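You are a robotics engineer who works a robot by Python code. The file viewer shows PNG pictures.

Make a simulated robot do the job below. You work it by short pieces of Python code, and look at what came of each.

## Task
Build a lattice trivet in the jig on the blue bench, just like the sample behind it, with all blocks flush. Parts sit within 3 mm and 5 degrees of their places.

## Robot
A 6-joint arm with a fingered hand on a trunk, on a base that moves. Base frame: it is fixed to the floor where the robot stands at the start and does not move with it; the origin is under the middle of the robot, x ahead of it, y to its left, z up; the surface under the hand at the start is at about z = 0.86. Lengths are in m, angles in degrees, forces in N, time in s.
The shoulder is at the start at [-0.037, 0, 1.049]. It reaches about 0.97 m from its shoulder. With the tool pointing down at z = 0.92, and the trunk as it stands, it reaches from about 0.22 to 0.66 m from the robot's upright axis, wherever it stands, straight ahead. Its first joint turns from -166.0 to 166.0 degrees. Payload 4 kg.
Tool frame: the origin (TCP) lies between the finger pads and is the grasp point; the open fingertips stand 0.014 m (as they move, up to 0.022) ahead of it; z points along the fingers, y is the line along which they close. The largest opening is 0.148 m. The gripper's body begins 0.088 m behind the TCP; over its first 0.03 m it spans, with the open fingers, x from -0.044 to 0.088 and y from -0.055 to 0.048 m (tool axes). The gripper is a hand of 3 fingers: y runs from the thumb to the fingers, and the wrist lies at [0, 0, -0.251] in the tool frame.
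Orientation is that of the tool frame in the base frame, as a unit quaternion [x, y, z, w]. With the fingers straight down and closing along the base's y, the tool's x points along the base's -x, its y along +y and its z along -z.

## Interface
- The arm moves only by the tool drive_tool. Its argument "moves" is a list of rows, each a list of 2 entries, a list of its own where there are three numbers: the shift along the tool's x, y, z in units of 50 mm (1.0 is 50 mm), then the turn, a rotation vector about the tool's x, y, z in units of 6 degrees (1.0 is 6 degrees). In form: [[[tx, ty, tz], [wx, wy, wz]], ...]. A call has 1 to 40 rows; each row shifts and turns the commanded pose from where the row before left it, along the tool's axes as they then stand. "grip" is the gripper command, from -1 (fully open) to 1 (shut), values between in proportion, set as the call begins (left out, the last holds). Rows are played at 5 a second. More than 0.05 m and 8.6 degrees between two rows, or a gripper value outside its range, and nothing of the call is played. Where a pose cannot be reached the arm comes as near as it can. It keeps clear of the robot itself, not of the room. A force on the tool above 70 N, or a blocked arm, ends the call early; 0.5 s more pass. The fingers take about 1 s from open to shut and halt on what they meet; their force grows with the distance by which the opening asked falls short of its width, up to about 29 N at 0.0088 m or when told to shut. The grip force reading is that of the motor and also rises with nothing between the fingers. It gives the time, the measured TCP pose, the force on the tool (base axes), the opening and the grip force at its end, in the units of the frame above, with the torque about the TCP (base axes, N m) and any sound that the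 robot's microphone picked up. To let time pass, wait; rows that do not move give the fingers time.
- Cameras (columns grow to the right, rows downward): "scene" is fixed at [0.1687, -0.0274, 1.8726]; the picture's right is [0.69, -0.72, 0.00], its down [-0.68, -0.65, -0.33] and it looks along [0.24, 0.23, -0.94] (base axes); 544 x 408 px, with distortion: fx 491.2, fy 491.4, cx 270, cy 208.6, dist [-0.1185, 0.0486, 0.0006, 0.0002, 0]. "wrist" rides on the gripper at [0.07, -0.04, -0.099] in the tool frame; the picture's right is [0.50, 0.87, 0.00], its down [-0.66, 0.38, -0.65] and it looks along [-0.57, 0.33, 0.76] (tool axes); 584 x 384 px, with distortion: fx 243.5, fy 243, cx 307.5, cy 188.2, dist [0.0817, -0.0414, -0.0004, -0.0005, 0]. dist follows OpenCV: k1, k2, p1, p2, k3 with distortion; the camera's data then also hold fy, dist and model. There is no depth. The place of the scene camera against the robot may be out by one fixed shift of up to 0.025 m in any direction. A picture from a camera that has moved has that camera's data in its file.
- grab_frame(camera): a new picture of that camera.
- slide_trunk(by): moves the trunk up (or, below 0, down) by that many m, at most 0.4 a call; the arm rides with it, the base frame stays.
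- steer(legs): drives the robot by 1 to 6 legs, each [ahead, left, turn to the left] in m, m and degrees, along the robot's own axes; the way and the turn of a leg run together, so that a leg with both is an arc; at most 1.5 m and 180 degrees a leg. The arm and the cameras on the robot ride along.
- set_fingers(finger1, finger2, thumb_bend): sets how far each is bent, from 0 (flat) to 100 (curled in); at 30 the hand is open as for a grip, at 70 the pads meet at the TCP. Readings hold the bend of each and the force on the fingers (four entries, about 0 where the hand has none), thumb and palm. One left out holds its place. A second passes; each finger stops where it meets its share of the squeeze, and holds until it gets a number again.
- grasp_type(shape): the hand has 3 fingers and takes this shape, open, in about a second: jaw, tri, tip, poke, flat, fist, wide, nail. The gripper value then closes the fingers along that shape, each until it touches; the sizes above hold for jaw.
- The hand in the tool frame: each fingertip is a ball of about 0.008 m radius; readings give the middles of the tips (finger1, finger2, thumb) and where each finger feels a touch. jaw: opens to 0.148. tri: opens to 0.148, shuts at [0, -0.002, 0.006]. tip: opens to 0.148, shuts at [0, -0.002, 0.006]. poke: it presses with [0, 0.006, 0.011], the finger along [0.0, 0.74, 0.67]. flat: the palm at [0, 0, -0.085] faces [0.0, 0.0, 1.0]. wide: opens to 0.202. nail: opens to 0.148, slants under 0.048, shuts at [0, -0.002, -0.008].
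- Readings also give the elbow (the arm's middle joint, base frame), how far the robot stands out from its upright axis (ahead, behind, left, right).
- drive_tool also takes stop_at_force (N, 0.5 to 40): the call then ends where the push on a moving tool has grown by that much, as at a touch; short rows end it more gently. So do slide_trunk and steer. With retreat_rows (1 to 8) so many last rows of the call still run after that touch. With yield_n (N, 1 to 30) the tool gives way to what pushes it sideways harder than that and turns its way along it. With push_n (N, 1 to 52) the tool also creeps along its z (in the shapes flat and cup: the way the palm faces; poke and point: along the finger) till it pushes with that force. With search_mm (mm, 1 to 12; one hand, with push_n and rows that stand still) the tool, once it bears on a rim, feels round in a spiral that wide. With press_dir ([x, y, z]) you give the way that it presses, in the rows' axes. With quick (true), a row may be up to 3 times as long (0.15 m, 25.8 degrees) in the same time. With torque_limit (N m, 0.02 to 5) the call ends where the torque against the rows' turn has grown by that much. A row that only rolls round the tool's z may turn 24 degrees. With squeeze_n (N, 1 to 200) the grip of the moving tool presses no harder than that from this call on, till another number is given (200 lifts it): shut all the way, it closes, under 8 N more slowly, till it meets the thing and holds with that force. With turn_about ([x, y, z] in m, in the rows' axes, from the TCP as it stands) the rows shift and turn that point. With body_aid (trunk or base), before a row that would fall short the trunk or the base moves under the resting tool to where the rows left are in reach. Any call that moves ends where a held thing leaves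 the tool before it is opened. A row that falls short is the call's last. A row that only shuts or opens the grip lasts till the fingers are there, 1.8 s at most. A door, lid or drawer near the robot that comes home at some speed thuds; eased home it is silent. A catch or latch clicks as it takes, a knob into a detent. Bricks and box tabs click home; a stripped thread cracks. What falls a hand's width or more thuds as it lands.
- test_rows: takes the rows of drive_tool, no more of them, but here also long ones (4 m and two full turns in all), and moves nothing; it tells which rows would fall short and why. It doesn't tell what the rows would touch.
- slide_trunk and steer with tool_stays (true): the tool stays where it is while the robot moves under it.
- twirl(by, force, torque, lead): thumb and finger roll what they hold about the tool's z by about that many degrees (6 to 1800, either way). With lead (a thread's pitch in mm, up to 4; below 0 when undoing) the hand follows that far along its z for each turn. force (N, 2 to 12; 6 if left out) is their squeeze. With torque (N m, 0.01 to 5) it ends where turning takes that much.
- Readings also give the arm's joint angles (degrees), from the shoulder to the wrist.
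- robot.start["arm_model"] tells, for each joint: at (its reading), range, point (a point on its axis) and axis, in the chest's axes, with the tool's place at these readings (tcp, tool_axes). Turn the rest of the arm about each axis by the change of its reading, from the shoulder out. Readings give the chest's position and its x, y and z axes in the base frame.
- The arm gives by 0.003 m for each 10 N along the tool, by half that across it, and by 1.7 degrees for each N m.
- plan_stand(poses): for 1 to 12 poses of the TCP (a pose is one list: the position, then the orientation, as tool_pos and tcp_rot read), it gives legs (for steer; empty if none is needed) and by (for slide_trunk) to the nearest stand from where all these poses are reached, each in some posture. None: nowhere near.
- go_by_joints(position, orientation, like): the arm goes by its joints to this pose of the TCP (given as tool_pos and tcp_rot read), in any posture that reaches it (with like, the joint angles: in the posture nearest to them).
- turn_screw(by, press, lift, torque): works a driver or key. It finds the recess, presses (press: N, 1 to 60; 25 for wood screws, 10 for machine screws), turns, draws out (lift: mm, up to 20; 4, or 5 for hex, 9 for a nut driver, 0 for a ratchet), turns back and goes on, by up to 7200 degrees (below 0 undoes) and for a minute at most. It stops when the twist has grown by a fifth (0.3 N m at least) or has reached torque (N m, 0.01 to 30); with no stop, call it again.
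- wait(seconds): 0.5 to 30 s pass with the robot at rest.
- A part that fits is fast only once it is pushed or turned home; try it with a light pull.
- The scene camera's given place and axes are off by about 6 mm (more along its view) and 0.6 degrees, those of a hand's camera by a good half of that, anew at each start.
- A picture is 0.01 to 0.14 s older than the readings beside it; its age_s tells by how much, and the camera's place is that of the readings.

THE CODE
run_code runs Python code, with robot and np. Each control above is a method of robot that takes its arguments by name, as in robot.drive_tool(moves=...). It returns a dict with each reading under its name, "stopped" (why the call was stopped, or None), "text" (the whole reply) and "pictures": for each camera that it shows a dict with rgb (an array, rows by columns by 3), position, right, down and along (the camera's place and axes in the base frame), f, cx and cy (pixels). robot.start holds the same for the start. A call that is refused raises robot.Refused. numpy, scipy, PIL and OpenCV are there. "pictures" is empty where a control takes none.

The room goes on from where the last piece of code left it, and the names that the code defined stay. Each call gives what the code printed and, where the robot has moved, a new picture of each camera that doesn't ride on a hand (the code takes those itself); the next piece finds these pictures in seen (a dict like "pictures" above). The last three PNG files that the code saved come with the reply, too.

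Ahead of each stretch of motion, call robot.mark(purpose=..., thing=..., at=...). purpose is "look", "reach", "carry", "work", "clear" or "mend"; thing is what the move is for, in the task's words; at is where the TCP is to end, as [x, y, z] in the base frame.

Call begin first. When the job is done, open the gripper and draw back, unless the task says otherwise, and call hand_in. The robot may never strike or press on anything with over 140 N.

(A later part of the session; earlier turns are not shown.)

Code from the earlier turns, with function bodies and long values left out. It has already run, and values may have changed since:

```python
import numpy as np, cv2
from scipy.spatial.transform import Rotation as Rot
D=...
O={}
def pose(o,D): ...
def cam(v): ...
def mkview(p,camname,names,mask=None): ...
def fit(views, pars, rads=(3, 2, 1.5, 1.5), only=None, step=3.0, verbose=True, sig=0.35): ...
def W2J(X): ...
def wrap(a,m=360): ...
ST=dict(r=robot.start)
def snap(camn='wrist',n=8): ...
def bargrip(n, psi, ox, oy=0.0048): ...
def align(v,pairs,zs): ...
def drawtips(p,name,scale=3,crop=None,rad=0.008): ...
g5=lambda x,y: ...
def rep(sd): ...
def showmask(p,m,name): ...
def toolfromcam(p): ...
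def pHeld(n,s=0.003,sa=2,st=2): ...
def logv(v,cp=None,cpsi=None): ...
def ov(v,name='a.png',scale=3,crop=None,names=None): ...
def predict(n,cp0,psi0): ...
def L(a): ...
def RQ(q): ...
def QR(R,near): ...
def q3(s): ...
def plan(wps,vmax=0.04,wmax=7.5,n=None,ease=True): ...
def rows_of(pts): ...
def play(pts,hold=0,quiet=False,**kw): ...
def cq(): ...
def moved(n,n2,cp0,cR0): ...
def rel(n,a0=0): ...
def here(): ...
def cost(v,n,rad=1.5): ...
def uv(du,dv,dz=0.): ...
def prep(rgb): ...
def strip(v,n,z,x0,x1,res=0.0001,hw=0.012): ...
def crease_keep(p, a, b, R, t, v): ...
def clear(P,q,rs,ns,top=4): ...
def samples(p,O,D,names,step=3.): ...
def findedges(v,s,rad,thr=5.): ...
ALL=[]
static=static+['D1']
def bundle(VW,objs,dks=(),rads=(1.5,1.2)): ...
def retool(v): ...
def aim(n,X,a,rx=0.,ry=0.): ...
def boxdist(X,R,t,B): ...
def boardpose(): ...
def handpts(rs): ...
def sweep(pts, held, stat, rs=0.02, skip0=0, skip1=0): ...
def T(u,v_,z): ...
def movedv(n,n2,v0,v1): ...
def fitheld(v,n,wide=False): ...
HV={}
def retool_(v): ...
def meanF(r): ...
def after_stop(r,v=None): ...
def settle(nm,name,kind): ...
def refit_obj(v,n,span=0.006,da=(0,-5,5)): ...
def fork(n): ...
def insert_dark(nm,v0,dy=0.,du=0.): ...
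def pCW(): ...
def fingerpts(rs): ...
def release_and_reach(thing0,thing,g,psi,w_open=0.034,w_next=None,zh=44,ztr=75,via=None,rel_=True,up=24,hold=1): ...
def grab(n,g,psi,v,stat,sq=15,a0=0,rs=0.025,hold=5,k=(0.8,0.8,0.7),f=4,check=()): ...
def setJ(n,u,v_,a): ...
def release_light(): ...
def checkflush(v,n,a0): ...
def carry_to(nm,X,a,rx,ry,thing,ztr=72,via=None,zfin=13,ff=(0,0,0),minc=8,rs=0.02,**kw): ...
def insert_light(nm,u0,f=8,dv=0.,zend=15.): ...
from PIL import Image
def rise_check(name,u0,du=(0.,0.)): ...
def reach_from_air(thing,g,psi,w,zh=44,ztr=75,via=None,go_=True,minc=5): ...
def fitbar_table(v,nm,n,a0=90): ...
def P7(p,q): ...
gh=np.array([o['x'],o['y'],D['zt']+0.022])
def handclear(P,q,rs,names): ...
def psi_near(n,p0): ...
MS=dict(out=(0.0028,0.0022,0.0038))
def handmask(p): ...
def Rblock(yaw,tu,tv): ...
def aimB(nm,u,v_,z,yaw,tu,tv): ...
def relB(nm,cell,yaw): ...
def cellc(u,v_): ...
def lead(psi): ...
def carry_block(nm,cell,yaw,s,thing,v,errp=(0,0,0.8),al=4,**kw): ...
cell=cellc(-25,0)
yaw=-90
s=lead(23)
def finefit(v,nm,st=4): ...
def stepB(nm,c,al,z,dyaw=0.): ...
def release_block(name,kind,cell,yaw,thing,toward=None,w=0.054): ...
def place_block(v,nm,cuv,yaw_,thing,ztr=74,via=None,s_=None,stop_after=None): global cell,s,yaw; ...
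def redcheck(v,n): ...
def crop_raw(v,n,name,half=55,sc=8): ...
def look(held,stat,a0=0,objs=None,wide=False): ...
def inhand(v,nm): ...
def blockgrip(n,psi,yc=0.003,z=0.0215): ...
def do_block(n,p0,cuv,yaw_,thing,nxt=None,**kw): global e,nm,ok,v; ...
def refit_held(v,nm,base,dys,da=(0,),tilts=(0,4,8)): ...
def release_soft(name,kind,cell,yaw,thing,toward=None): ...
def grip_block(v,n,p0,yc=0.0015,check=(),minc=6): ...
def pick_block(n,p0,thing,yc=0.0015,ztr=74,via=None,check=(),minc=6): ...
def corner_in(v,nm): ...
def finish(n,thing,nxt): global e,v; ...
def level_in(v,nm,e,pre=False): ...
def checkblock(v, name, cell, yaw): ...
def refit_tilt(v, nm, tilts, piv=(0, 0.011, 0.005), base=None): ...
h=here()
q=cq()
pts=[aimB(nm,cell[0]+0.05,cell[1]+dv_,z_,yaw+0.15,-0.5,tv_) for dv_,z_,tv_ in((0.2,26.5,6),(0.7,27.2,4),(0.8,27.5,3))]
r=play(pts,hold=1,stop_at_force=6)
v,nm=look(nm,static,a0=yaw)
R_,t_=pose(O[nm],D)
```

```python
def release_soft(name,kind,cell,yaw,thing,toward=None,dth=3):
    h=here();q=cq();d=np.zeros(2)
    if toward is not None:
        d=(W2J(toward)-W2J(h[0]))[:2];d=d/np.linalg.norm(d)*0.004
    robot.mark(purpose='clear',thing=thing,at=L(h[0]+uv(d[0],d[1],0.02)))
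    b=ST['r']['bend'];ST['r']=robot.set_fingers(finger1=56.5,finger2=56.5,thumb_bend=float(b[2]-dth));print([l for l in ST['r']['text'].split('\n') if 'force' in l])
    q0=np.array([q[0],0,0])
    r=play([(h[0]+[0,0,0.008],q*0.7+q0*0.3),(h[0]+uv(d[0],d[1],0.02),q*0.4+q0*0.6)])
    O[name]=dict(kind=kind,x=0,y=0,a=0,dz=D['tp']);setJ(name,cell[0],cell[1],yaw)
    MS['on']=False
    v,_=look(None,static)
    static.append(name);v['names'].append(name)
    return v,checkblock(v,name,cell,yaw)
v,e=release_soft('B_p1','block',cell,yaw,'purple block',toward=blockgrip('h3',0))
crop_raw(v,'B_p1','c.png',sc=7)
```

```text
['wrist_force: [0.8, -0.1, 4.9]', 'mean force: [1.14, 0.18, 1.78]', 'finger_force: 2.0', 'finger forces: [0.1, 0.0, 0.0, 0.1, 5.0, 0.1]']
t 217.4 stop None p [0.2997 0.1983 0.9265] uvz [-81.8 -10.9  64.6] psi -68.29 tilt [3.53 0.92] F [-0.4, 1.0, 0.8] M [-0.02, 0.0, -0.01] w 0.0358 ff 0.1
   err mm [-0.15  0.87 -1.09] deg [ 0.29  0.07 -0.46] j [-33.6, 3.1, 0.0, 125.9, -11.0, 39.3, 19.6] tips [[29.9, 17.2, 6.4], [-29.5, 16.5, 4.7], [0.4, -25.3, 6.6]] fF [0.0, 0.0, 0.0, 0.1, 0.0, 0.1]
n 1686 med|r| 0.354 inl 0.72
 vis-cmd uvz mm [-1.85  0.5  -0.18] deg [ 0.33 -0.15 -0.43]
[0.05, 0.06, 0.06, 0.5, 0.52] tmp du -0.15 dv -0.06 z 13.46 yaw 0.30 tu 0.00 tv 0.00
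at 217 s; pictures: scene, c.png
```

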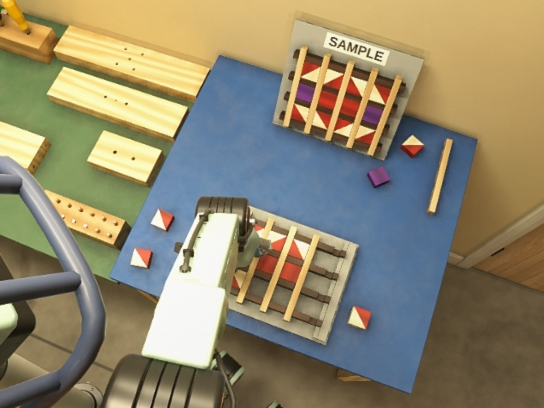

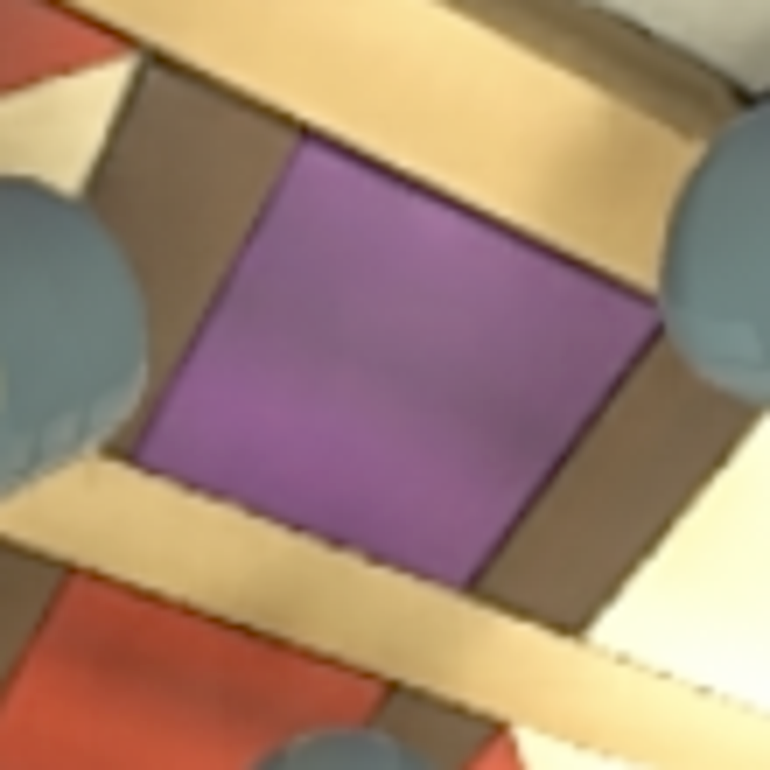

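```python
def corner_in(v,nm):
    pts=[stepB(nm,-1.3,4,35.5),stepB(nm,-1.1,4,32.9),stepB(nm,-0.4,4,32.3),stepB(nm,0.55,4,32.0)]
    r=play(pts,hold=1,stop_at_force=5)
    v,nm=look(nm,static,a0=yaw);finefit(v,nm);e=relB(nm,cell,yaw)
    zc=e[2]-0.313*(e[4:]*s).sum();print('corner z',round(zc,2),'Fz',r['wrist_force'][2])
    if r['stopped'] or cost(v,nm,1.2)>0.22 or abs(e[3])>1.6 or (e[:2]*s).min()<-1.2 or (e[:2]*s).max()>1.4 or (zc>30.3 and (e[:2]*s).max()>0.5) or (e[4:]*s).min()<2.2:
        print('HALT corner');return v,nm,False
    return level_in(v,nm,e)
print(do_block('h3',-71,(-25,-50),0,'red-and-white block',nxt='h5',check=('h5',)))
```

```text
8 [(14.2, 'h3', 7), (18.1, 'B_h2', 0), (19.6, 'L2', 0), (21.5, 'D3', 0)]
t 219.4 stop None p [0.2493 0.383  0.9077] uvz [-271.5   14.4   45.8] psi -69.96 tilt [0.2  0.28] F [0.2, 0.1, -0.5] M [0.01, 0.0, -0.04] w 0.0547 ff 0.1
   err mm [2.87 2.58 1.83] deg [ 0.28 -0.2  -0.1 ] j [-55.6, 20.0, 0.0, 107.2, -11.5, 47.0, 43.0] tips [[31.1, 18.2, 5.8], [-29.4, 16.3, 6.8], [0.0, -34.6, 5.7]] fF [0.0, 0.0, 0.1, 0.0, 0.0, 0.0]
n 1064 med|r| 0.251 inl 0.85
 vis-cmd uvz mm [-3.54  4.28  3.5 ] deg [ 0.47 -0.26 -0.18]
h3 uvz -270.28 12.28 0.00 yaw -2.82 rx 0 ry 0
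hand clear [(23.4, 'h5'), (83.6, 'jig'), (94.2, 'D2')]
colour at +,+ [134.  53.  35.]  at -,- [204. 179. 116.] OK
clear [(4.4, 'h3', 1), (23.4, 'h5', 2), (83.6, 'jig', 1)]
t 220.8 stop None p [0.2451 0.3788 0.8835] uvz [-269.3    8.9   21.6] psi -69.96 tilt [0.2  0.28] F [0.0, 0.0, 1.1] M [0.06, 0.02, 0.01] w 0.0547 ff 0.1
   err mm [0.21 1.26 2.1 ] deg [ 0.28 -0.2   0.02] j [-55.2, 21.8, 0.0, 109.4, -12.3, 43.1, 43.7] tips [[31.1, 18.2, 5.8], [-29.4, 16.3, 6.8], [0.0, -34.6, 5.7]] fF [0.0, 0.0, 0.1, 0.0, 0.1, 0.0]
t 222.9 stop None p [0.245  0.3787 0.8838] uvz [-269.3    8.8   21.9] psi -69.96 tilt [0.2  0.28] F [-0.4, -0.3, -0.6] M [-0.02, -0.03, -0.04] w 0.023 ff 0.0
   err mm [0.11 1.16 2.4 ] deg [ 0.28 -0.2   0.02] j [-55.2, 21.8, 0.0, 109.4, -12.3, 43.1, 43.7] tips [[24.7, 14.4, 6.1], [-26.5, 16.5, 5.4], [0.2, -9.9, 6.1]] fF [0.2, 0.1, 0.0, 0.0, 0.2, 0.0]
['mean force: [-0.17, 0.26, 0.06]']
n 725 med|r| 0.258 inl 0.82
 vis-cmd uvz mm [-3.22  2.13  2.52] deg [ 0.46 -0.29 -0.02]
 cost 0.404 h3h_72 uvz -268.57 15.88 0.79 yaw -4.16 rx 0.3 ry 0.15
 in hand [-2.7  5.5 21.3]
h5 uvz -276.87 -80.27 0.00 yaw 11.08 rx 0 ry 0
t 223.8 stop None p [0.2451 0.3787 0.8838] uvz [-269.2    8.9   21.9] psi -69.96 tilt [0.2  0.28] F [0.3, -0.1, 0.0] M [-0.03, 0.02, 0.01] w 0.0211 ff 8.0
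   err mm [0.21 1.16 2.4 ] deg [ 0.28 -0.2   0.02] j [-55.2, 21.8, 0.0, 109.4, -12.3, 43.1, 43.7] tips [[22.3, 11.1, 5.5], [-24.4, 13.9, 4.9], [-0.9, -3.5, 2.9]] fF [5.7, 5.5, 0.0, 0.0, 2.5, 0.1]
n 738 med|r| 0.257 inl 0.8
 vis-cmd uvz mm [-3.26  2.18  2.55] deg [ 0.47 -0.31  0.02]
 cost 0.484 h3h_73 uvz -268.25 9.76 1.11 yaw -3.36 rx 0.67 ry 0.88
 in hand [-3.4 -0.6 20.9]
[0.07, 0.07, 0.07, 0.07, 0.07]
cost 0.068 [-2.7 19.6 20.3]
h3h_73 uvz -267.94 29.97 1.88 yaw -2.59 rx -4.1 ry -0.66
(np.float64(-24.795314260465865), np.float64(-50.02648333272239)) [-1. -1.] -67.38499507539775
10 [(15.8, 'L1', 8), (17.1, 'D4', 8), (17.5, 'B_h2', 8), (18.6, 'D3', 8)] [-70.   0.   0.] [-67.2   0.1  -8.8]
t 226.4 stop None p [0.2648 0.1236 0.9144] uvz [-26.5 -72.   52.5] psi -67.44 tilt [8.84 0.26] F [0.0, -0.2, 0.0] M [0.02, 0.04, -0.04] w 0.0219 ff 8.4
   err mm [-1.45 -0.86 -2.14] deg [ 0.25 -0.12 -0.45] j [-27.0, -6.2, 0.0, 141.2, -17.4, 28.8, 18.7] tips [[22.3, 11.1, 5.5], [-24.4, 13.9, 4.9], [0.4, -3.2, 4.8]] fF [8.0, 7.9, 0.0, 0.1, 0.6, 0.0]
n 1592 med|r| 0.284 inl 0.74
 vis-cmd uvz mm [-0.52 -0.63 -2.71] deg [ 0.26 -0.29 -0.49]
 cost 0.094 h3h_74 uvz -23.11 -48.58 34.95 yaw -0.26 rx 3.3 ry -3.3
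 in hand [-2.9 19.7 20.3]
cost 0.094 h3h_74 du 1.66 dv 1.44 z 34.98 yaw -0.18 tu -3.32 tv -3.31
HALT hover
False
at 226 s; pictures: scene, b.png, a.png
```

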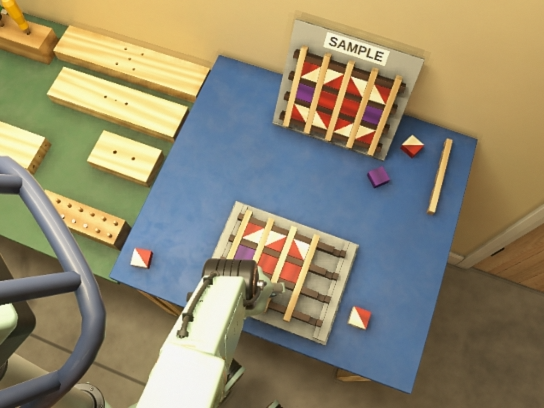

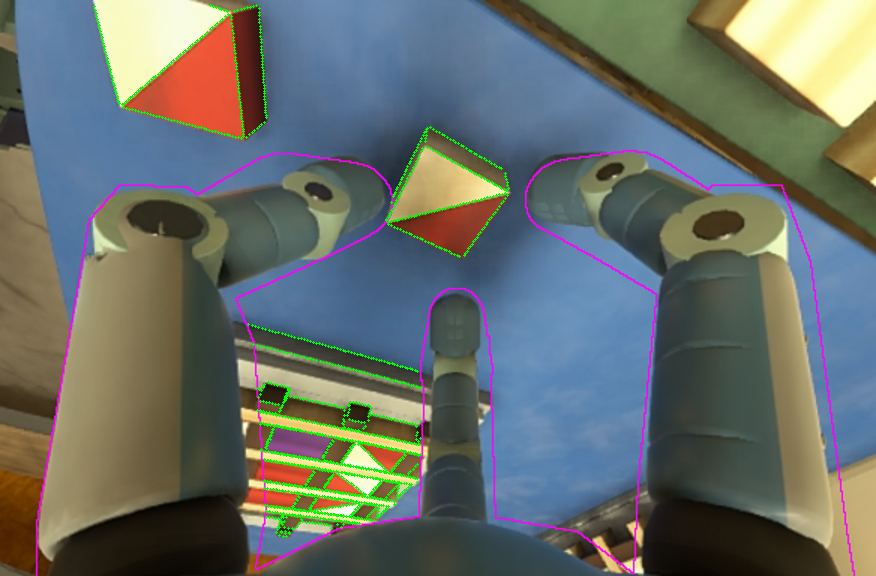

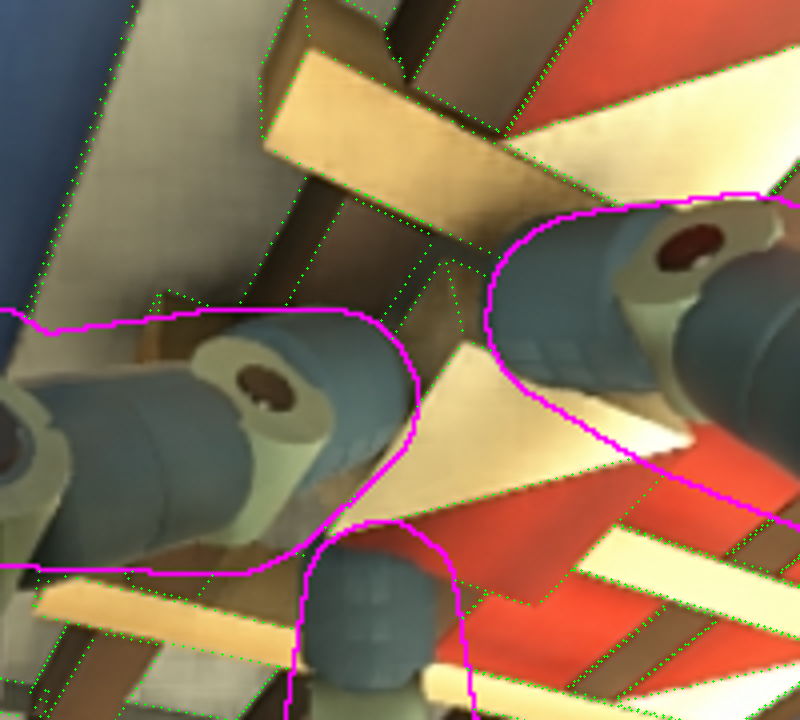

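```python
def corner_in(v,nm):
    z0=O[nm]['dz']*1e3
    pts=([stepB(nm,-1.3,4,35.5)] if z0>36.5 else [])+[stepB(nm,-1.1,4,32.9),stepB(nm,-0.4,4,32.3),stepB(nm,0.55,4,32.0)]
    r=play(pts,hold=1,stop_at_force=5)
    v,nm=look(nm,static,a0=yaw);finefit(v,nm);e=relB(nm,cell,yaw)
    zc=e[2]-0.313*(e[4:]*s).sum();print('corner z',round(zc,2),'Fz',r['wrist_force'][2])
    if r['stopped'] or cost(v,nm,1.2)>0.22 or abs(e[3])>1.6 or (e[:2]*s).min()<-1.2 or (e[:2]*s).max()>1.4 or (zc>30.3 and (e[:2]*s).max()>0.5) or (e[4:]*s).min()<2.2:
        print('HALT corner');return v,nm,False
    return level_in(v,nm,e)
v,nm,ok=corner_in(v,nm)
ov(v,'a.png',5,crop=(230,60,430,240))
```

```text
t 227.4 stop None p [0.2623 0.1247 0.9127] uvz [-28.5 -73.9  50.8] psi -66.85 tilt [ 9.82 -0.08] F [0.9, 0.1, 0.2] M [-0.03, 0.01, -0.02] w 0.0219 ff 7.7
   err mm [-0.97 -1.09 -0.56] deg [ 0.21 -0.22 -0.15] j [-28.4, -6.5, 0.0, 142.2, -20.6, 27.9, 22.3] tips [[22.3, 11.1, 5.5], [-24.4, 13.9, 4.9], [0.4, -3.2, 4.8]] fF [7.6, 7.3, 0.0, 0.0, 0.7, 0.0]
n 1521 med|r| 0.248 inl 0.8
 vis-cmd uvz mm [-0.94  0.1  -0.69] deg [ 0.22 -0.46 -0.18]
 cost 0.098 h3h_75 uvz -25.88 -49.89 34.00 yaw 0.21 rx 4.02 ry -3.85
 in hand [-2.9 19.6 20.4]
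cost 0.097 h3h_75 du -1.09 dv 0.12 z 34.03 yaw 0.33 tu -3.86 tv -4.07
corner z 31.54 Fz 0.2
HALT corner
at 227 s; pictures: scene, a.png
```

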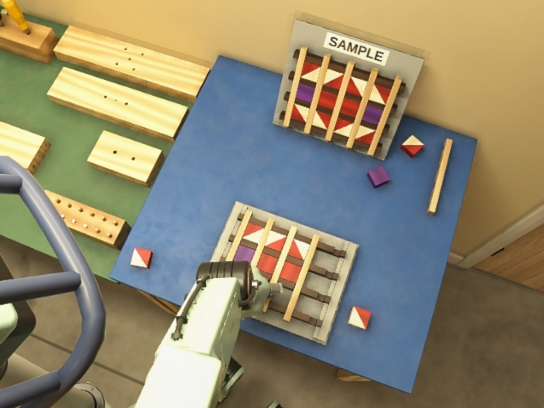

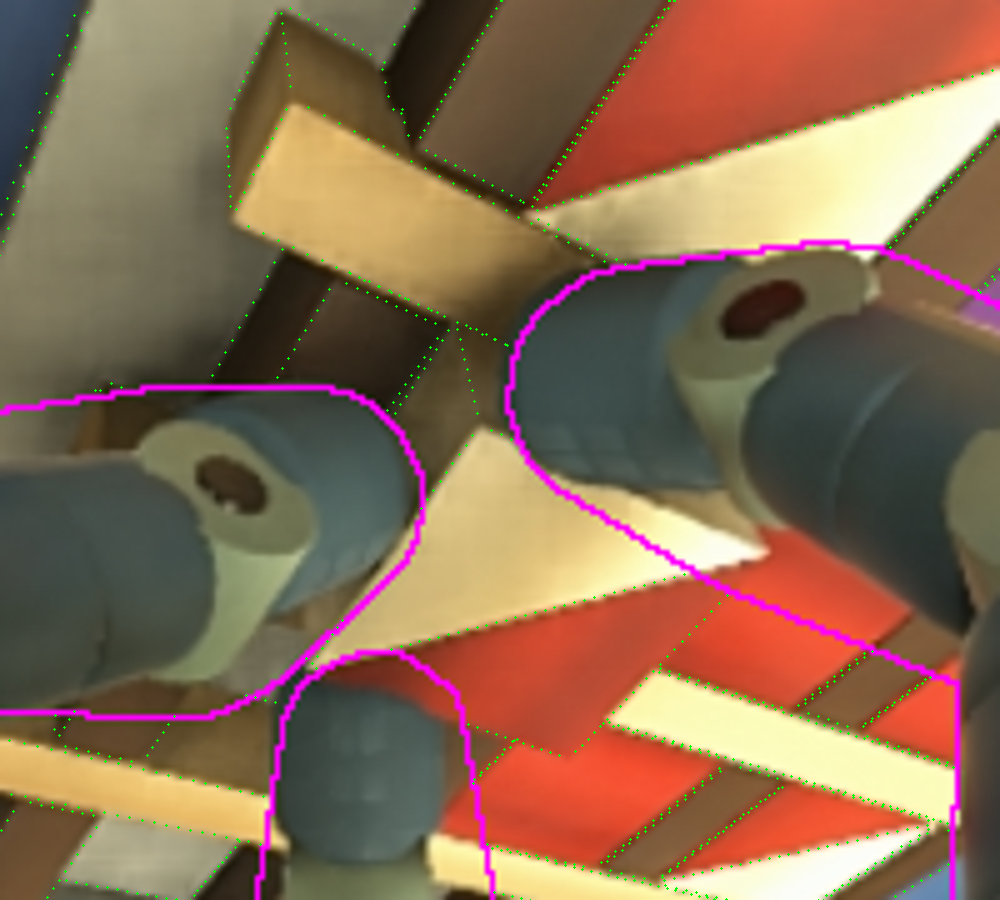

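```python
def corner_again(v,nm,e):
    pts=[stepB(nm,-0.6,4,e[2]),stepB(nm,-0.6,4,32.6),stepB(nm,0.2,4,31.9)]
    r=play(pts,hold=1,stop_at_force=5)
    v,nm=look(nm,static,a0=yaw);finefit(v,nm);e=relB(nm,cell,yaw)
    zc=e[2]-0.313*(e[4:]*s).sum();print('corner z',round(zc,2),'Fz',r['wrist_force'][2])
    if r['stopped'] or cost(v,nm,1.2)>0.22 or abs(e[3])>1.6 or (e[:2]*s).min()<-1.4 or (e[:2]*s).max()>1.4 or (zc>30.3 and (e[:2]*s).max()>0.5) or (e[4:]*s).min()<2.2:
        print('HALT corner');return v,nm,False
    return level_in(v,nm,e)
e=relB(nm,cell,yaw)
v,nm,ok=corner_again(v,nm,e)
ov(v,'a.png',5,crop=(230,60,430,240))
```

```text
h3h_75 du -1.09 dv 0.12 z 34.03 yaw 0.33 tu -3.86 tv -4.07
t 228.7 stop None p [0.2619 0.1242 0.9106] uvz [-28.2 -74.5  48.7] psi -67.27 tilt [9.79 0.05] F [-0.5, 0.2, 0.2] M [0.02, -0.04, -0.01] w 0.0219 ff 8.0
   err mm [-1.39 -0.81 -0.55] deg [ 0.53 -0.2  -0.22] j [-28.1, -6.1, 0.0, 142.2, -20.8, 27.5, 22.8] tips [[21.7, 11.0, 4.2], [-24.4, 13.9, 4.9], [0.4, -3.2, 4.8]] fF [8.2, 7.9, 0.0, 0.1, 0.6, 0.1]
n 1580 med|r| 0.27 inl 0.8
 vis-cmd uvz mm [-0.31  0.82 -0.8 ] deg [ 0.34 -0.43 -0.34]
 cost 0.108 h3h_76 uvz -24.36 -49.52 31.77 yaw -0.36 rx 3.98 ry -3.65
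 in hand [-2.8 19.6 20.4]
cost 0.108 h3h_76 du 0.40 dv 0.47 z 31.81 yaw -0.26 tu -3.63 tv -3.93
corner z 29.44 Fz 0.2
zend 25.3
t 230.2 stop None p [0.2643 0.1237 0.9061] uvz [-26.8 -72.5  44.2] psi -67.6 tilt [5.34 1.38] F [-0.2, 1.2, -0.3] M [0.02, -0.03, 0.01] w 0.021 ff 7.9
   err mm [ 0.33 -0.97 -0.13] deg [ 0.25 -0.22 -0.46] j [-25.0, -3.9, 0.0, 139.7, -10.8, 29.8, 11.2] tips [[21.7, 11.3, 5.4], [-26.0, 13.4, 5.2], [0.0, -2.5, 3.3]] fF [5.9, 6.1, 0.0, 0.0, 2.5, 0.0]
n 1728 med|r| 0.296 inl 0.75
 vis-cmd uvz mm [-0.69  1.2  -0.55] deg [ 0.18 -0.41 -0.46]
 cost 0.067 h3h_77 uvz -23.95 -49.34 23.90 yaw 0.37 rx -0.51 ry -1.14
 in hand [-4.  19.8 22. ]
cost 0.071 h3h_77 du 1.01 dv 0.86 z 23.71 yaw 0.31 tu -1.24 tv 0.41
at 230 s; pictures: scene, a.png
```

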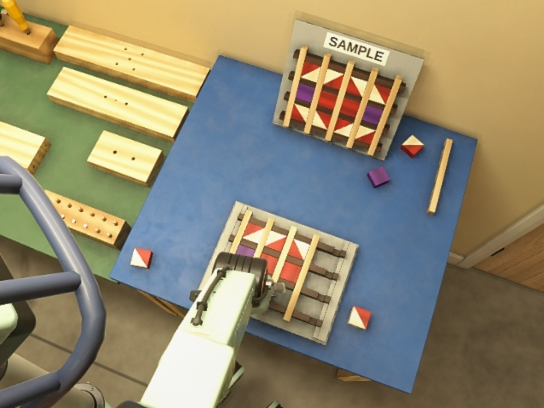

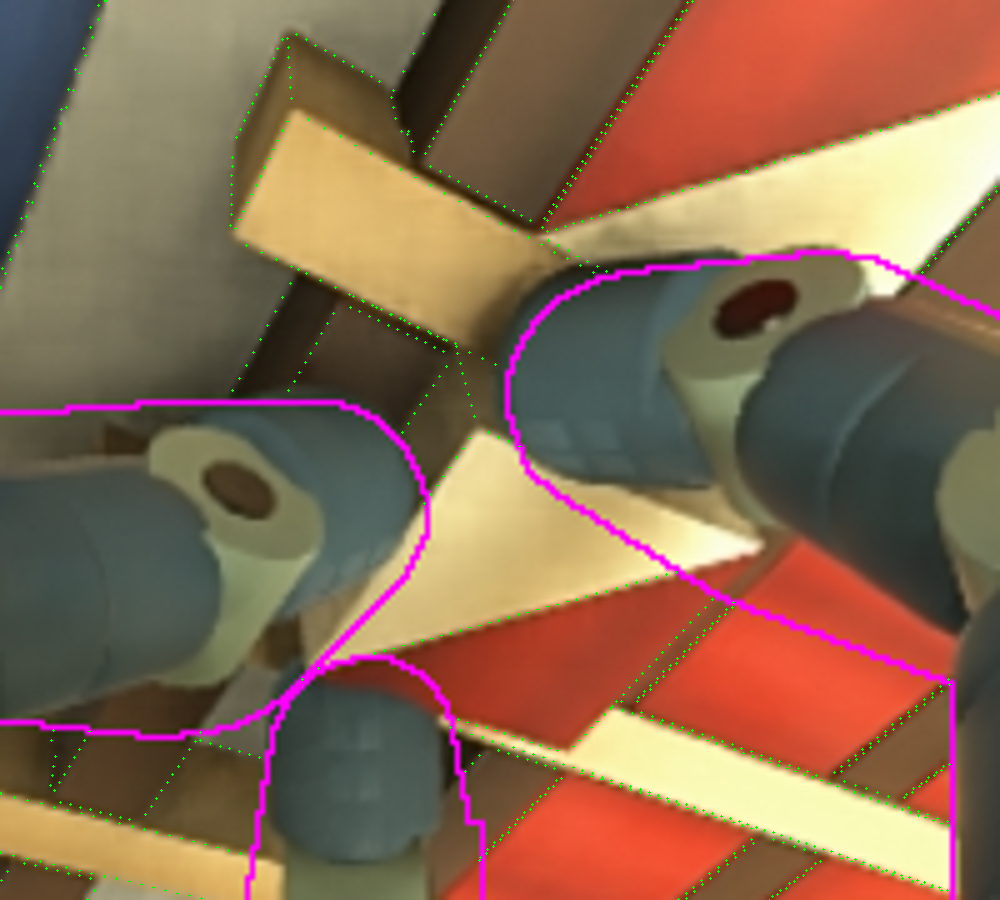

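```python
okf=finish('h3','red-and-white block','h5');print(okf)
if okf:
    n='h5';psi=psi_near(n,-146);g=blockgrip(n,psi,0.0015);MS['on']=False
    r=reach_from_air('red-and-white block',g,psi,0.054,zh=44,ztr=74)
    if r:
        v,_=look(None,static,objs=[n]);vtr=v
        Image.fromarray(cam(v)['rgb']).resize((1460,960),Image.BICUBIC).save('b.png')
```

```text
['wrist_force: [-1.9, -1.5, 5.2]', 'mean force: [0.0, -0.22, 2.58]', 'finger_force: 1.8', 'finger forces: [0.0, 0.0, 0.1, 0.0, 4.7, 0.0]']
t 232.2 stop None p [0.263  0.1302 0.925 ] uvz [-33.3 -71.1  63.1] psi -67.57 tilt [2.23 0.85] F [-0.5, -0.2, -0.2] M [-0.02, 0.01, -0.01] w 0.0245 ff 0.2
   err mm [ 0.71  1.91 -1.23] deg [ 0.4  -0.18 -0.39] j [-25.4, -4.9, 0.0, 136.2, -7.6, 37.2, 8.5] tips [[29.4, 16.4, 5.6], [-29.5, 17.1, 5.4], [-0.1, -10.5, 6.5]] fF [0.0, 0.2, 0.0, 0.0, 0.0, 0.0]
n 1748 med|r| 0.273 inl 0.73
 vis-cmd uvz mm [-1.26  1.16 -1.86] deg [ 0.38 -0.35 -0.41]
[0.07, 0.18, 0.19, 0.54, 0.54] tmp du -0.14 dv 0.20 z 10.76 yaw -0.03 tu 0.00 tv 0.00
colour at +,+ [153.  59.  39.]  at -,- [249. 231. 159.] OK
True
12 [(14.2, 'h5', 11), (19.4, 'B_h2', 0), (19.7, 'L3', 0), (19.9, 'L1', 0)]
NOT MOVED would fall short: row 9, 10, 11, 12, 13 (row 9: the arm would meet the robot's body; short by 0.008 m and 2.0 degrees; another posture of the arm reaches the last pose; with body_aid the robot looks for a place from which the rows are in reach)
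fingertips at the last pose, as now bent (base frame): [[0.193, 0.356, 0.878], [0.145, 0.322, 0.877], [0.155, 0.361, 0.878]]
at 232 s; pictures: scene, c.png
```

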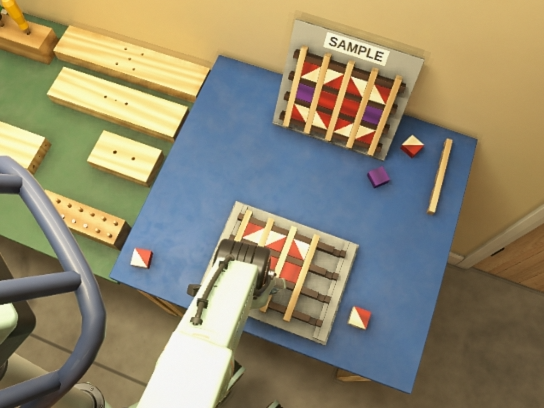

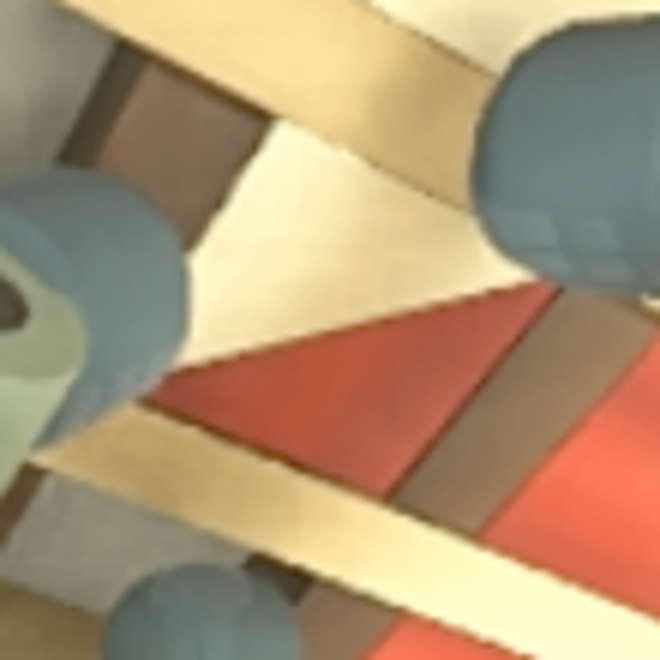

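```python
print(len(ALL))
cands=[(i,np.round(W2J(w['tv'])*1e3),round(float(np.degrees(np.arctan2(-w['Rv'].apply([0,1,0])[0],w['Rv'].apply([0,1,0])[1]))))) for i,w in enumerate(ALL) if 'tv' in w]
for c in cands: print(c[0],c[1],c[2],end=' | ')
Image.fromarray(cam(v)['rgb']).resize((1168,768),Image.BICUBIC).save('b.png')
```

```text
95
0 [-165.  230.   37.] 22 | 1 [-167.  229.   14.] 23 | 2 [-28.  31.  39.] -67 | 3 [-26.  28.  31.] -66 | 4 [-26.  29.  24.] -66 | 5 [-240.  259.   41.] 24 | 6 [-243.  261.   16.] 24 | 7 [-246.  261.   15.] 24 | 8 [-246.  261.   15.] 24 | 9 [-23. -17.  36.] -68 | 10 [-21. -18.  25.] -69 | 11 [251. 110.  39.] -159 | 12 [249. 112.  15.] -159 | 13 [-26. -66.  37.] -66 | 14 [-26. -69.  36.] -68 | 15 [-25. -70.  29.] -68 | 16 [-25. -70.  25.] -68 | 17 [ 58. 190.  39.] -68 | 18 [ 56. 189.  20.] -68 | 19 [-55.  -2.  56.] 24 | 20 [-56.  -1.  33.] 24 | 21 [-59.  -0.  32.] 24 | 22 [-63.   0.  33.] 24 | 23 [-61.  -0.  35.] 24 | 24 [-60.   2.  58.] 24 | 25 [ 21. 225.  42.] -67 | 26 [ 20. 224.  21.] -67 | 27 [-105.    2.   56.] 23 | 28 [-106.    0.   36.] 23 | 29 [-106.    3.   66.] 23 | 30 [208. 227.  46.] 23 | 31 [207. 232.  21.] 23 | 32 [-7.  0. 57.] 23 | 33 [-3.  1. 46.] 23 | 34 [-4.  1. 38.] 23 | 35 [-2. -0. 63.] 23 | 36 [282.  33.  45.] 19 | 37 [281.  37.  20.] 19 | 38 [45. -2. 57.] 23 | 39 [46. -0. 43.] 23 | 40 [46. -1. 37.] 23 | 41 [47. -0. 61.] 23 | 42 [-108.  251.   46.] 26 | 43 [-109.  251.   21.] 26 | 44 [-19.  -2.  59.] 24 | 45 [-16.  -4.  51.] 23 | 46 [-16.  -4.  46.] 23 | 47 [-19.  -2.  67.] 23 | 48 [-200.  120.   45.] 23 | 49 [-199.  121.   23.] 23 | 50 [33. -3. 58.] 25 | 51 [35. -3. 54.] 24 | 52 [34. -2. 46.] 23 | 53 [30. -0. 65.] 23 | 54 [-290.  211.   48.] 12 | 55 [-289.  213.   18.] 12 | 56 [32. 48. 55.] 24 | 57 [36. 48. 48.] 24 | 58 [34.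 48. 45.] 23 | 59 [31. 49. 65.] 23 | 60 [-260.  118.   46.] 0 | 61 [-261.  116.   22.] 0 | 62 [-260.  116.   21.] 0 | 63 [-54. -51.  54.] 23 | 64 [-52. -51.  49.] 22 | 65 [-53. -52.  45.] 22 | 66 [-56. -54.  64.] 22 | 67 [-194.  -95.   43.] 12 | 68 [-193.  -95.   20.] 12 | 69 [-72.  51.  56.] 24 | 70 [-68.  47.  51.] 24 | 71 [-69.  48.  47.] 23 | 72 [-73.  46.  66.] 23 | 73 [-205.  -19.   45.] -65 | 74 [-202.  -21.   20.] -65 | 75 [-23.  47.  57.] -65 | 76 [-26.  43.  50.] -64 | 77 [-25.  44.  45.] -64 | 78 [-27.  44.  66.] -64 | 79 [-205.   41.   45.] -56 | 80 [-203.   37.   22.] -56 | 81 [-77.  -8.  58.] -66 | 82 [-79. -10.  52.] -67 | 83 [-78.  -8.  45.] -68 | 84 [-78. -10.  45.] -68 | 85 [-78. -11.  45.] -68 | 86 [-83. -11.  66.] -68 | 87 [-274.   15.   48.] -70 | 88 [-271.   10.   22.] -70 | 89 [-271.   10.   22.] -70 | 90 [-27. -71.  52.] -67 | 91 [-30. -72.  51.] -67 | 92 [-29. -72.  48.] -67 | 93 [-28. -71.  44.] -68 | 94 [-33. -71.  62.] -68 |
at 232 s; pictures: b.png
```

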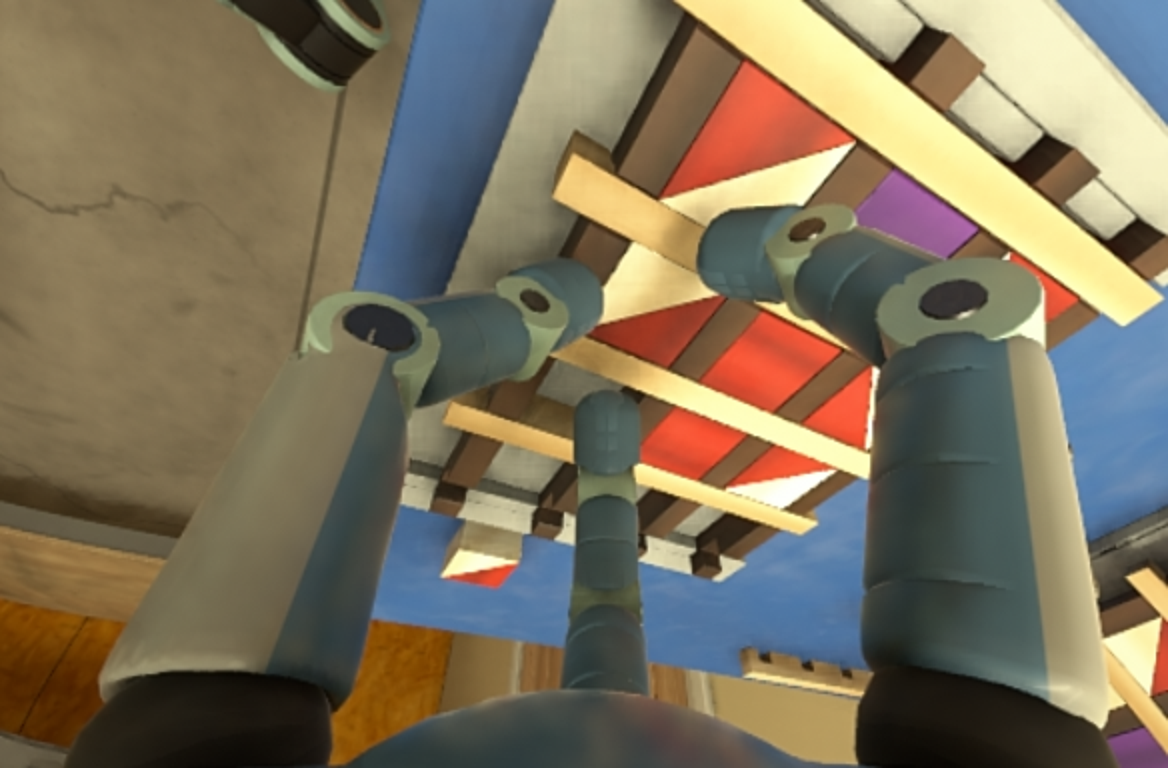

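```python
Image.fromarray(cam(ALL[11])['rgb']).resize((1460,960),Image.BICUBIC).point(lambda x:255*(x/255)**0.8).save('a.png')
Image.fromarray(cam(ALL[73])['rgb']).resize((1168,768),Image.BICUBIC).point(lambda x:255*(x/255)**0.8).save('b.png')
print(robot.start['text'][:3000])
```

```text
clock: 0.0
tool_pos: [0.3125, 0.1485, 1.1194]
tcp_rot: [0.0, 1.0, 0.0, 0.0]
wrist_force: [0.0, -0.6, 0.2]
moment: [0.01, 0.01, -0.02]
gripper_width: 0.148
finger_force: 0.0
shape: jaw
bend: [30.0, 30.0, 30.0]
finger forces: [0.0, 0.0, 0.0, 0.0, 0.0, 0.0]
fingertips: [[0.0715, 0.0409, 0.006], [-0.071, 0.0413, 0.0064], [0.0009, -0.0816, 0.0066]]
joint angles: [-27.4, -9.7, 0.0, 105.4, -4.9, 75.2, -61.7]
elbow: [0.0061, -0.0134, 1.422]
trunk travel left (down, up): [-0.2, 0.117]
robot x, y, heading: [0.0004, 0.0035, -0.1]
stands out: [0.395, 0.309, 0.344, 0.26]
chest position: [-0.0661, 0.0009, 1.0533]
chest axes: [[0.9839, 0.0, -0.1789], [0.0, 1.0, 0.0], [0.1789, 0.0, 0.9839]]
at 232 s; pictures: a.png, b.png
```

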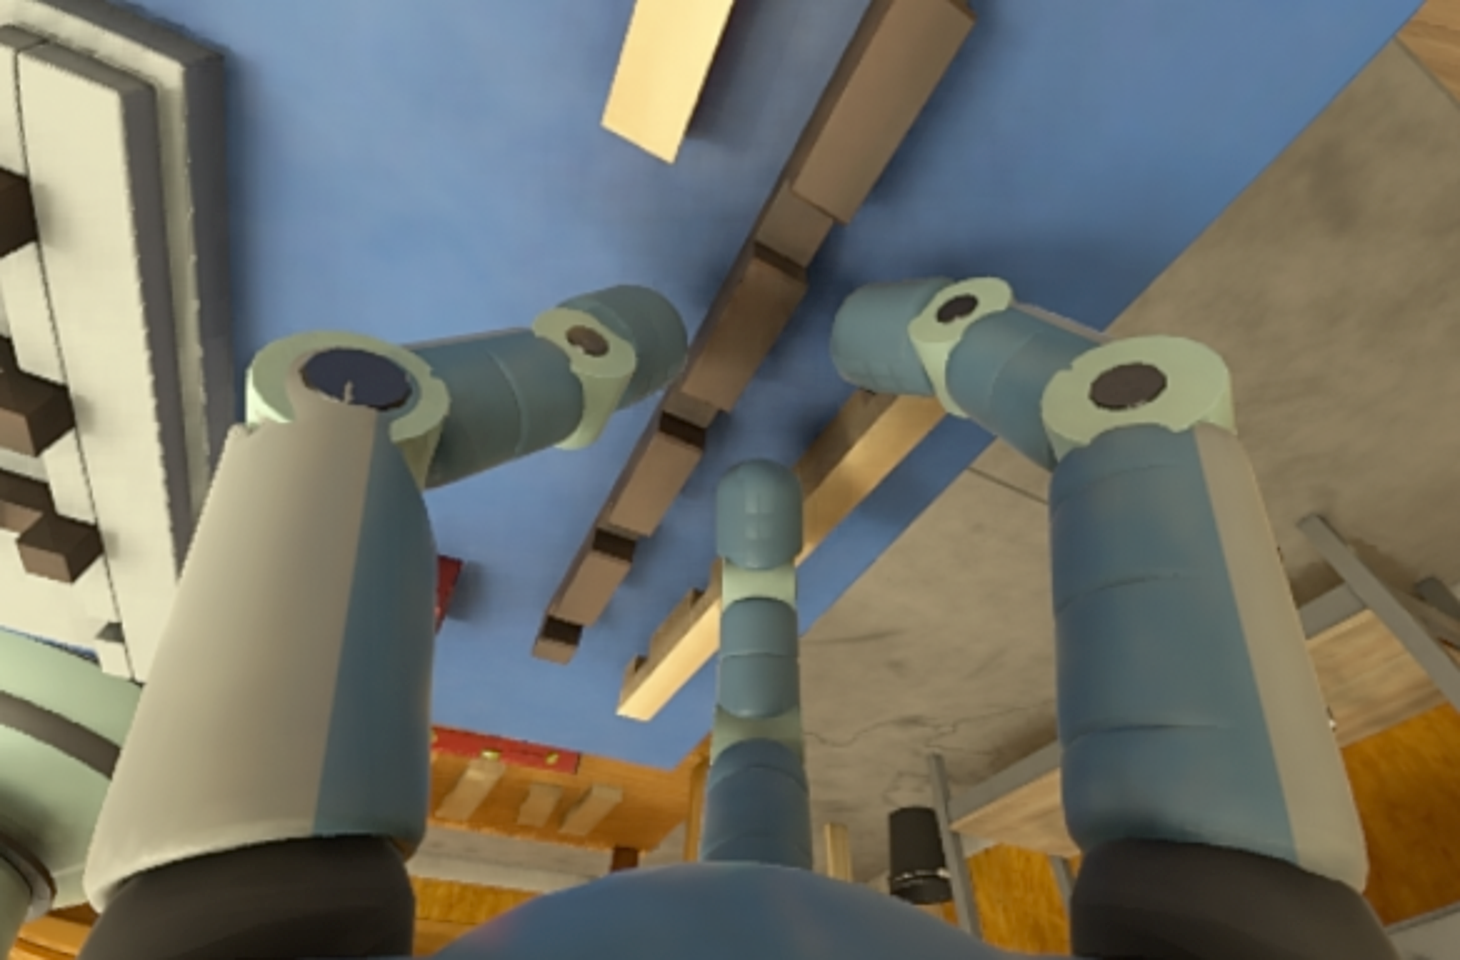

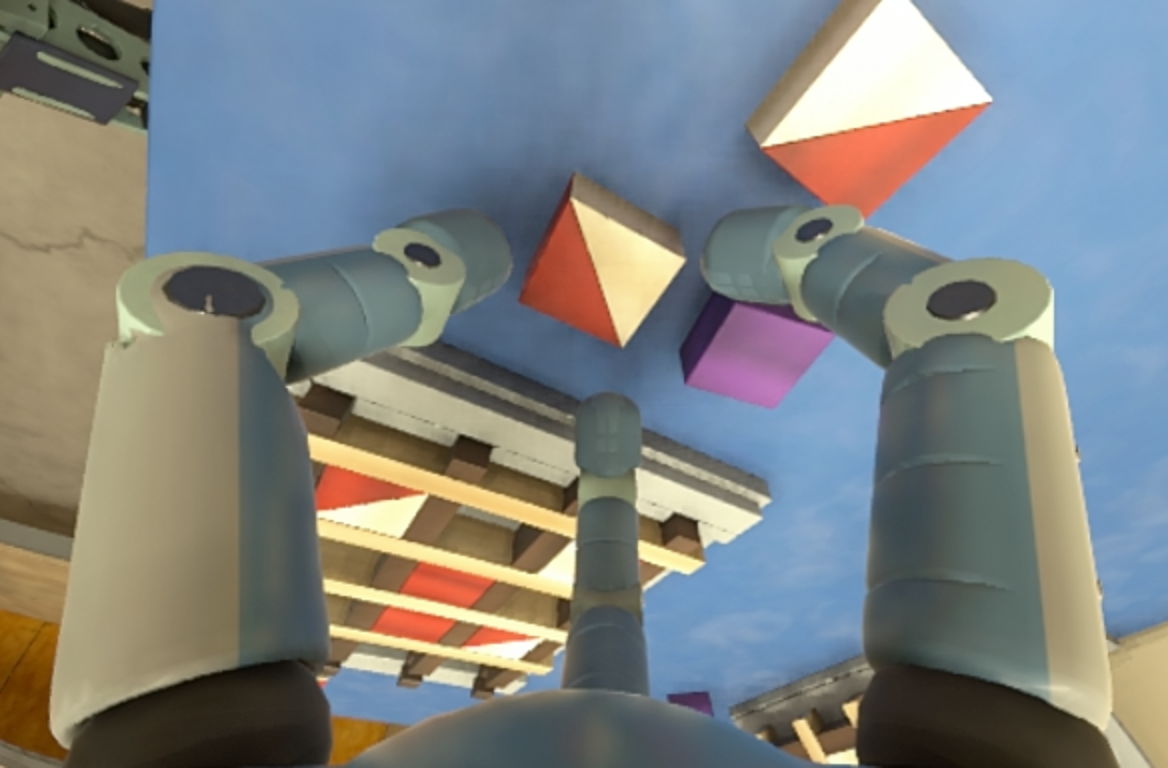

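```python
def ps(poses):
    r_=robot.plan_stand(poses=poses);t=r_['text'].replace('\n',' ')
    lg=r_.get('legs')
    if lg: 
        s_=np.sum(np.array(lg)[:,:2],0);t+='  -> uv %s'%np.round(W2J([s_[0],s_[1],0])[:2]*1e3)
    return t
o=O['l4'];gl=bargrip('l4',o['a'],0,0.0052);gl[2]=D['zt']+0.0205
print('l4',ps([P7(gl,o['a'])]))
print('h7',ps([P7(gh,0.)]))
for u_,v_ in [(0,300),(100,300),(150,320),(200,280),(250,270),(300,250),(300,300),(-200,300),(-300,300),(450,200),(600,0)]:
    print(u_,v_,ps([P7(T(u_,v_,25),23.)]))
c=cam(ALL[11])
def ray(c,px):
    import cv2
    K=np.array([[c['f'],0,c['cx']],[0,c.get('fy',c['f']),c['cy']],[0,0,1]]);n_=cv2.undistortPoints(np.array([[px]],float),K,np.array(c['dist'],float))[0,0]
    d=np.array(c['right'])*n_[0]+np.array(c['down'])*n_[1]+np.array(c['along']);return d/np.linalg.norm(d)
print(c['position'])
for px in [(0,630),(140,685),(0,695),(115,760),(0,845),(50,890),(30,915),(85,900),(0,950)]:
    d=ray(c,np.array(px)/2.5);t=-c['position'][1]/d[1];t2=(0.0-c['position'][0])/d[0]
    print(px,np.round(d,3),'at x=0.1',np.round(c['position']+d*(0.1-c['position'][0])/d[0],3),'at x=0',np.round(c['position']+d*t2,3))
```

```text
l4 legs: [[0.225, 0.075, 0.0], [0.0, 0.0, 15.0]] by: -0.1  -> uv [   3. -128.]
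h7 legs: [[0.225, 0.075, 0.0], [0.0, 0.0, 15.0]] by: -0.1  -> uv [   3. -128.]
0 300 legs: [[0.075, 0.0, 0.0]] by: 0.1  -> uv [  14. -295.]
100 300 legs: [[0.225, 0.075, 0.0], [0.0, 0.0, 15.0]] by: -0.1  -> uv [   3. -128.]
150 320 legs: [[0.225, 0.075, 0.0], [0.0, 0.0, 15.0]] by: -0.1  -> uv [   3. -128.]
200 280 legs: [[0.225, 0.075, 0.0], [0.0, 0.0, 15.0]] by: -0.1  -> uv [   3. -128.]
250 270 legs: [[0.225, 0.075, 0.0], [0.0, 0.0, 15.0]] by: -0.1  -> uv [   3. -128.]
300 250 legs: [[0.225, 0.075, 0.0], [0.0, 0.0, 15.0]] by: -0.1  -> uv [   3. -128.]
300 300 legs: [[0.225, 0.075, 0.0], [0.0, 0.0, 15.0]] by: -0.1  -> uv [   3. -128.]
-200 300 legs: [[0.225, 0.075, 0.0], [0.0, 0.0, 15.0]] by: -0.1  -> uv [   3. -128.]
-300 300 legs: [[0.225, 0.075, 0.0], [0.0, 0.0, 15.0]] by: -0.1  -> uv [   3. -128.]
450 200 legs: [[0.3, -0.525, 0.0]] by: 0.0  -> uv [ 585. -291.]
600 0 legs: [[0.075, -0.3, 0.0]] by: 0.0  -> uv [ 290. -411.]
[ 0.58577472 -0.00727598  1.00149751]
(0, 630) [-0.926  0.07  -0.371] at x=0.1 [0.1   0.029 0.807] at x=0 [0.    0.037 0.767]
(140, 685) [-0.927 -0.059 -0.371] at x=0.1 [ 0.1   -0.038  0.807] at x=0 [ 0.    -0.045  0.767]
(0, 695) [-0.946  0.033 -0.322] at x=0.1 [0.1   0.01  0.836] at x=0 [0.    0.013 0.802]
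(115, 760) [-0.949 -0.085 -0.304] at x=0.1 [ 0.1   -0.051  0.846] at x=0 [ 0.    -0.06   0.814]
(0, 845) [-0.977 -0.045 -0.208] at x=0.1 [ 0.1   -0.03   0.898] at x=0 [ 0.    -0.034  0.877]
(50, 890) [-0.977 -0.105 -0.187] at x=0.1 [ 0.1   -0.059  0.909] at x=0 [ 0.   -0.07  0.89]
(30, 915) [-0.982 -0.101 -0.161] at x=0.1 [ 0.1   -0.057  0.922] at x=0 [ 0.    -0.067  0.905]
(85, 900) [-0.973 -0.137 -0.187] at x=0.1 [ 0.1   -0.075  0.908] at x=0 [ 0.    -0.09   0.889]
(0, 950) [-0.989 -0.088 -0.12 ] at x=0.1 [ 0.1   -0.051  0.943] at x=0 [ 0.    -0.06   0.931]
at 232 s; pictures: scene
```

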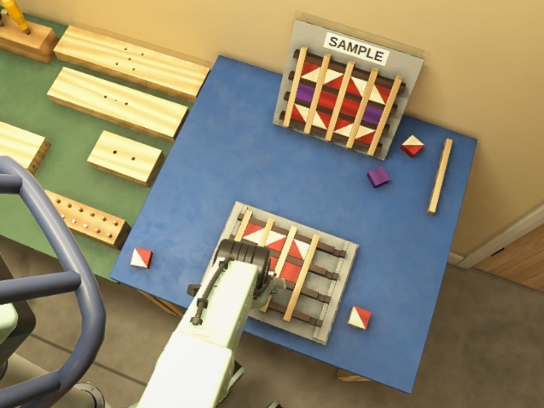

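```python
S=seen['scene'] if 'scene' in seen else None
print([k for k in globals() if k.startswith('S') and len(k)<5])
vs=mkview(snap('scene'),'scene',list(static));c=cam(vs)
def hit(c,px,z):
    d=ray(c,np.array(px,float));return c['position']+d*(z-c['position'][2])/d[2]
for nme,px,zs in [('wheel front',(232,360),(0,0.08,0.15)),('wheel mid',(218,378),(0,0.08,0.15)),('second bit',(275,405),(0,0.1,0.2)),('right leg',(345,379),(0,0.3,0.6)),('right leg b',(366,381),(0,0.3,0.6)),('left leg',(168,316),(0,0.3,0.6)),('left leg b',(135,293),(0,0.3,0.6))]:
    print(nme,[(z,np.round(hit(c,px,z)[:2],3).tolist(),np.round(W2J(hit(c,px,z))[:2]*1e3).tolist()) for z in zs])
for d_ in (0.69,0.70,0.71,0.72,0.74,0.76):
    p=np.array([-0.037+d_*0.992,d_*0.127,D['zt']+0.022])
    print(d_,robot.test_rows(moves=rows_of([(p,q3(0.))])[0])['text'].split('\n')[0])
print(robot.start['arm_model'])
Image.fromarray(c['rgb']).crop((0,140,420,408)).resize((1260,804),Image.BICUBIC).point(lambda x:255*(x/255)**0.7).save('a.png')
```

```text
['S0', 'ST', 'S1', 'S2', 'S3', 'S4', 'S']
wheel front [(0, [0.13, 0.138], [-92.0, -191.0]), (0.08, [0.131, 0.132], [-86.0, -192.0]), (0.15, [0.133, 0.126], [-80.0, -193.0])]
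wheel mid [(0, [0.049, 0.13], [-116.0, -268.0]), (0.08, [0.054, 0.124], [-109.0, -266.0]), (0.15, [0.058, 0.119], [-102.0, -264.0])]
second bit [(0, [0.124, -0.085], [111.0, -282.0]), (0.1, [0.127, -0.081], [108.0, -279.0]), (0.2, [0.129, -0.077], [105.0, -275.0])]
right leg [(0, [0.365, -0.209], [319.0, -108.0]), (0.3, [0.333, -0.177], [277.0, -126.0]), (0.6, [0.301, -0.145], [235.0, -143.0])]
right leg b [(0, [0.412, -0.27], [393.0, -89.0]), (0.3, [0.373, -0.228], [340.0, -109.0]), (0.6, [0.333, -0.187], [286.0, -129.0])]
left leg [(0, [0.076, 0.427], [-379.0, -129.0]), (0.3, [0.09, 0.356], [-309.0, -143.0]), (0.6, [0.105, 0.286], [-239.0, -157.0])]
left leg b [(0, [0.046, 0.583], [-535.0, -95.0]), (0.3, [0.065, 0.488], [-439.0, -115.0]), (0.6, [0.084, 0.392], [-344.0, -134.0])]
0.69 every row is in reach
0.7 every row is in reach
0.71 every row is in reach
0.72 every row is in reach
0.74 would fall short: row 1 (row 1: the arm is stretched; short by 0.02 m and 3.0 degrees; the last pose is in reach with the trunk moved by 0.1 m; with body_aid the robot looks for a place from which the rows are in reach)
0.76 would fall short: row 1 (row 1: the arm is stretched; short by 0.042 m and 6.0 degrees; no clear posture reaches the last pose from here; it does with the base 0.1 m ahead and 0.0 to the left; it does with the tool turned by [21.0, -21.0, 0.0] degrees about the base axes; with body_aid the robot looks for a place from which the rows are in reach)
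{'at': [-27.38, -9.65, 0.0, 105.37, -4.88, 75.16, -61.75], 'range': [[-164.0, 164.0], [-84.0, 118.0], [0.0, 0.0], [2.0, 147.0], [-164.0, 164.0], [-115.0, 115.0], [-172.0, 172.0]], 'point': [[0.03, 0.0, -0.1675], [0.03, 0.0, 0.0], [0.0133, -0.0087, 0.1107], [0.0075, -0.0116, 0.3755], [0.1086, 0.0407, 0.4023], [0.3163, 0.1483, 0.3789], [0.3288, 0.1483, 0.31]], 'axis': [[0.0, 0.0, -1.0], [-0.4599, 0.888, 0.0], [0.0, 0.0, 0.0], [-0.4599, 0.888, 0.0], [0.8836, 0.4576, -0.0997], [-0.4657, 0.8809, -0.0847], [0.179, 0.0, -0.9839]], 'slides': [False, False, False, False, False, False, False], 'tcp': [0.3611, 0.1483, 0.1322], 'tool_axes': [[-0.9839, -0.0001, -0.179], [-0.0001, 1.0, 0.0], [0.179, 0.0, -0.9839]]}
at 232 s; pictures: scene, a.png
```

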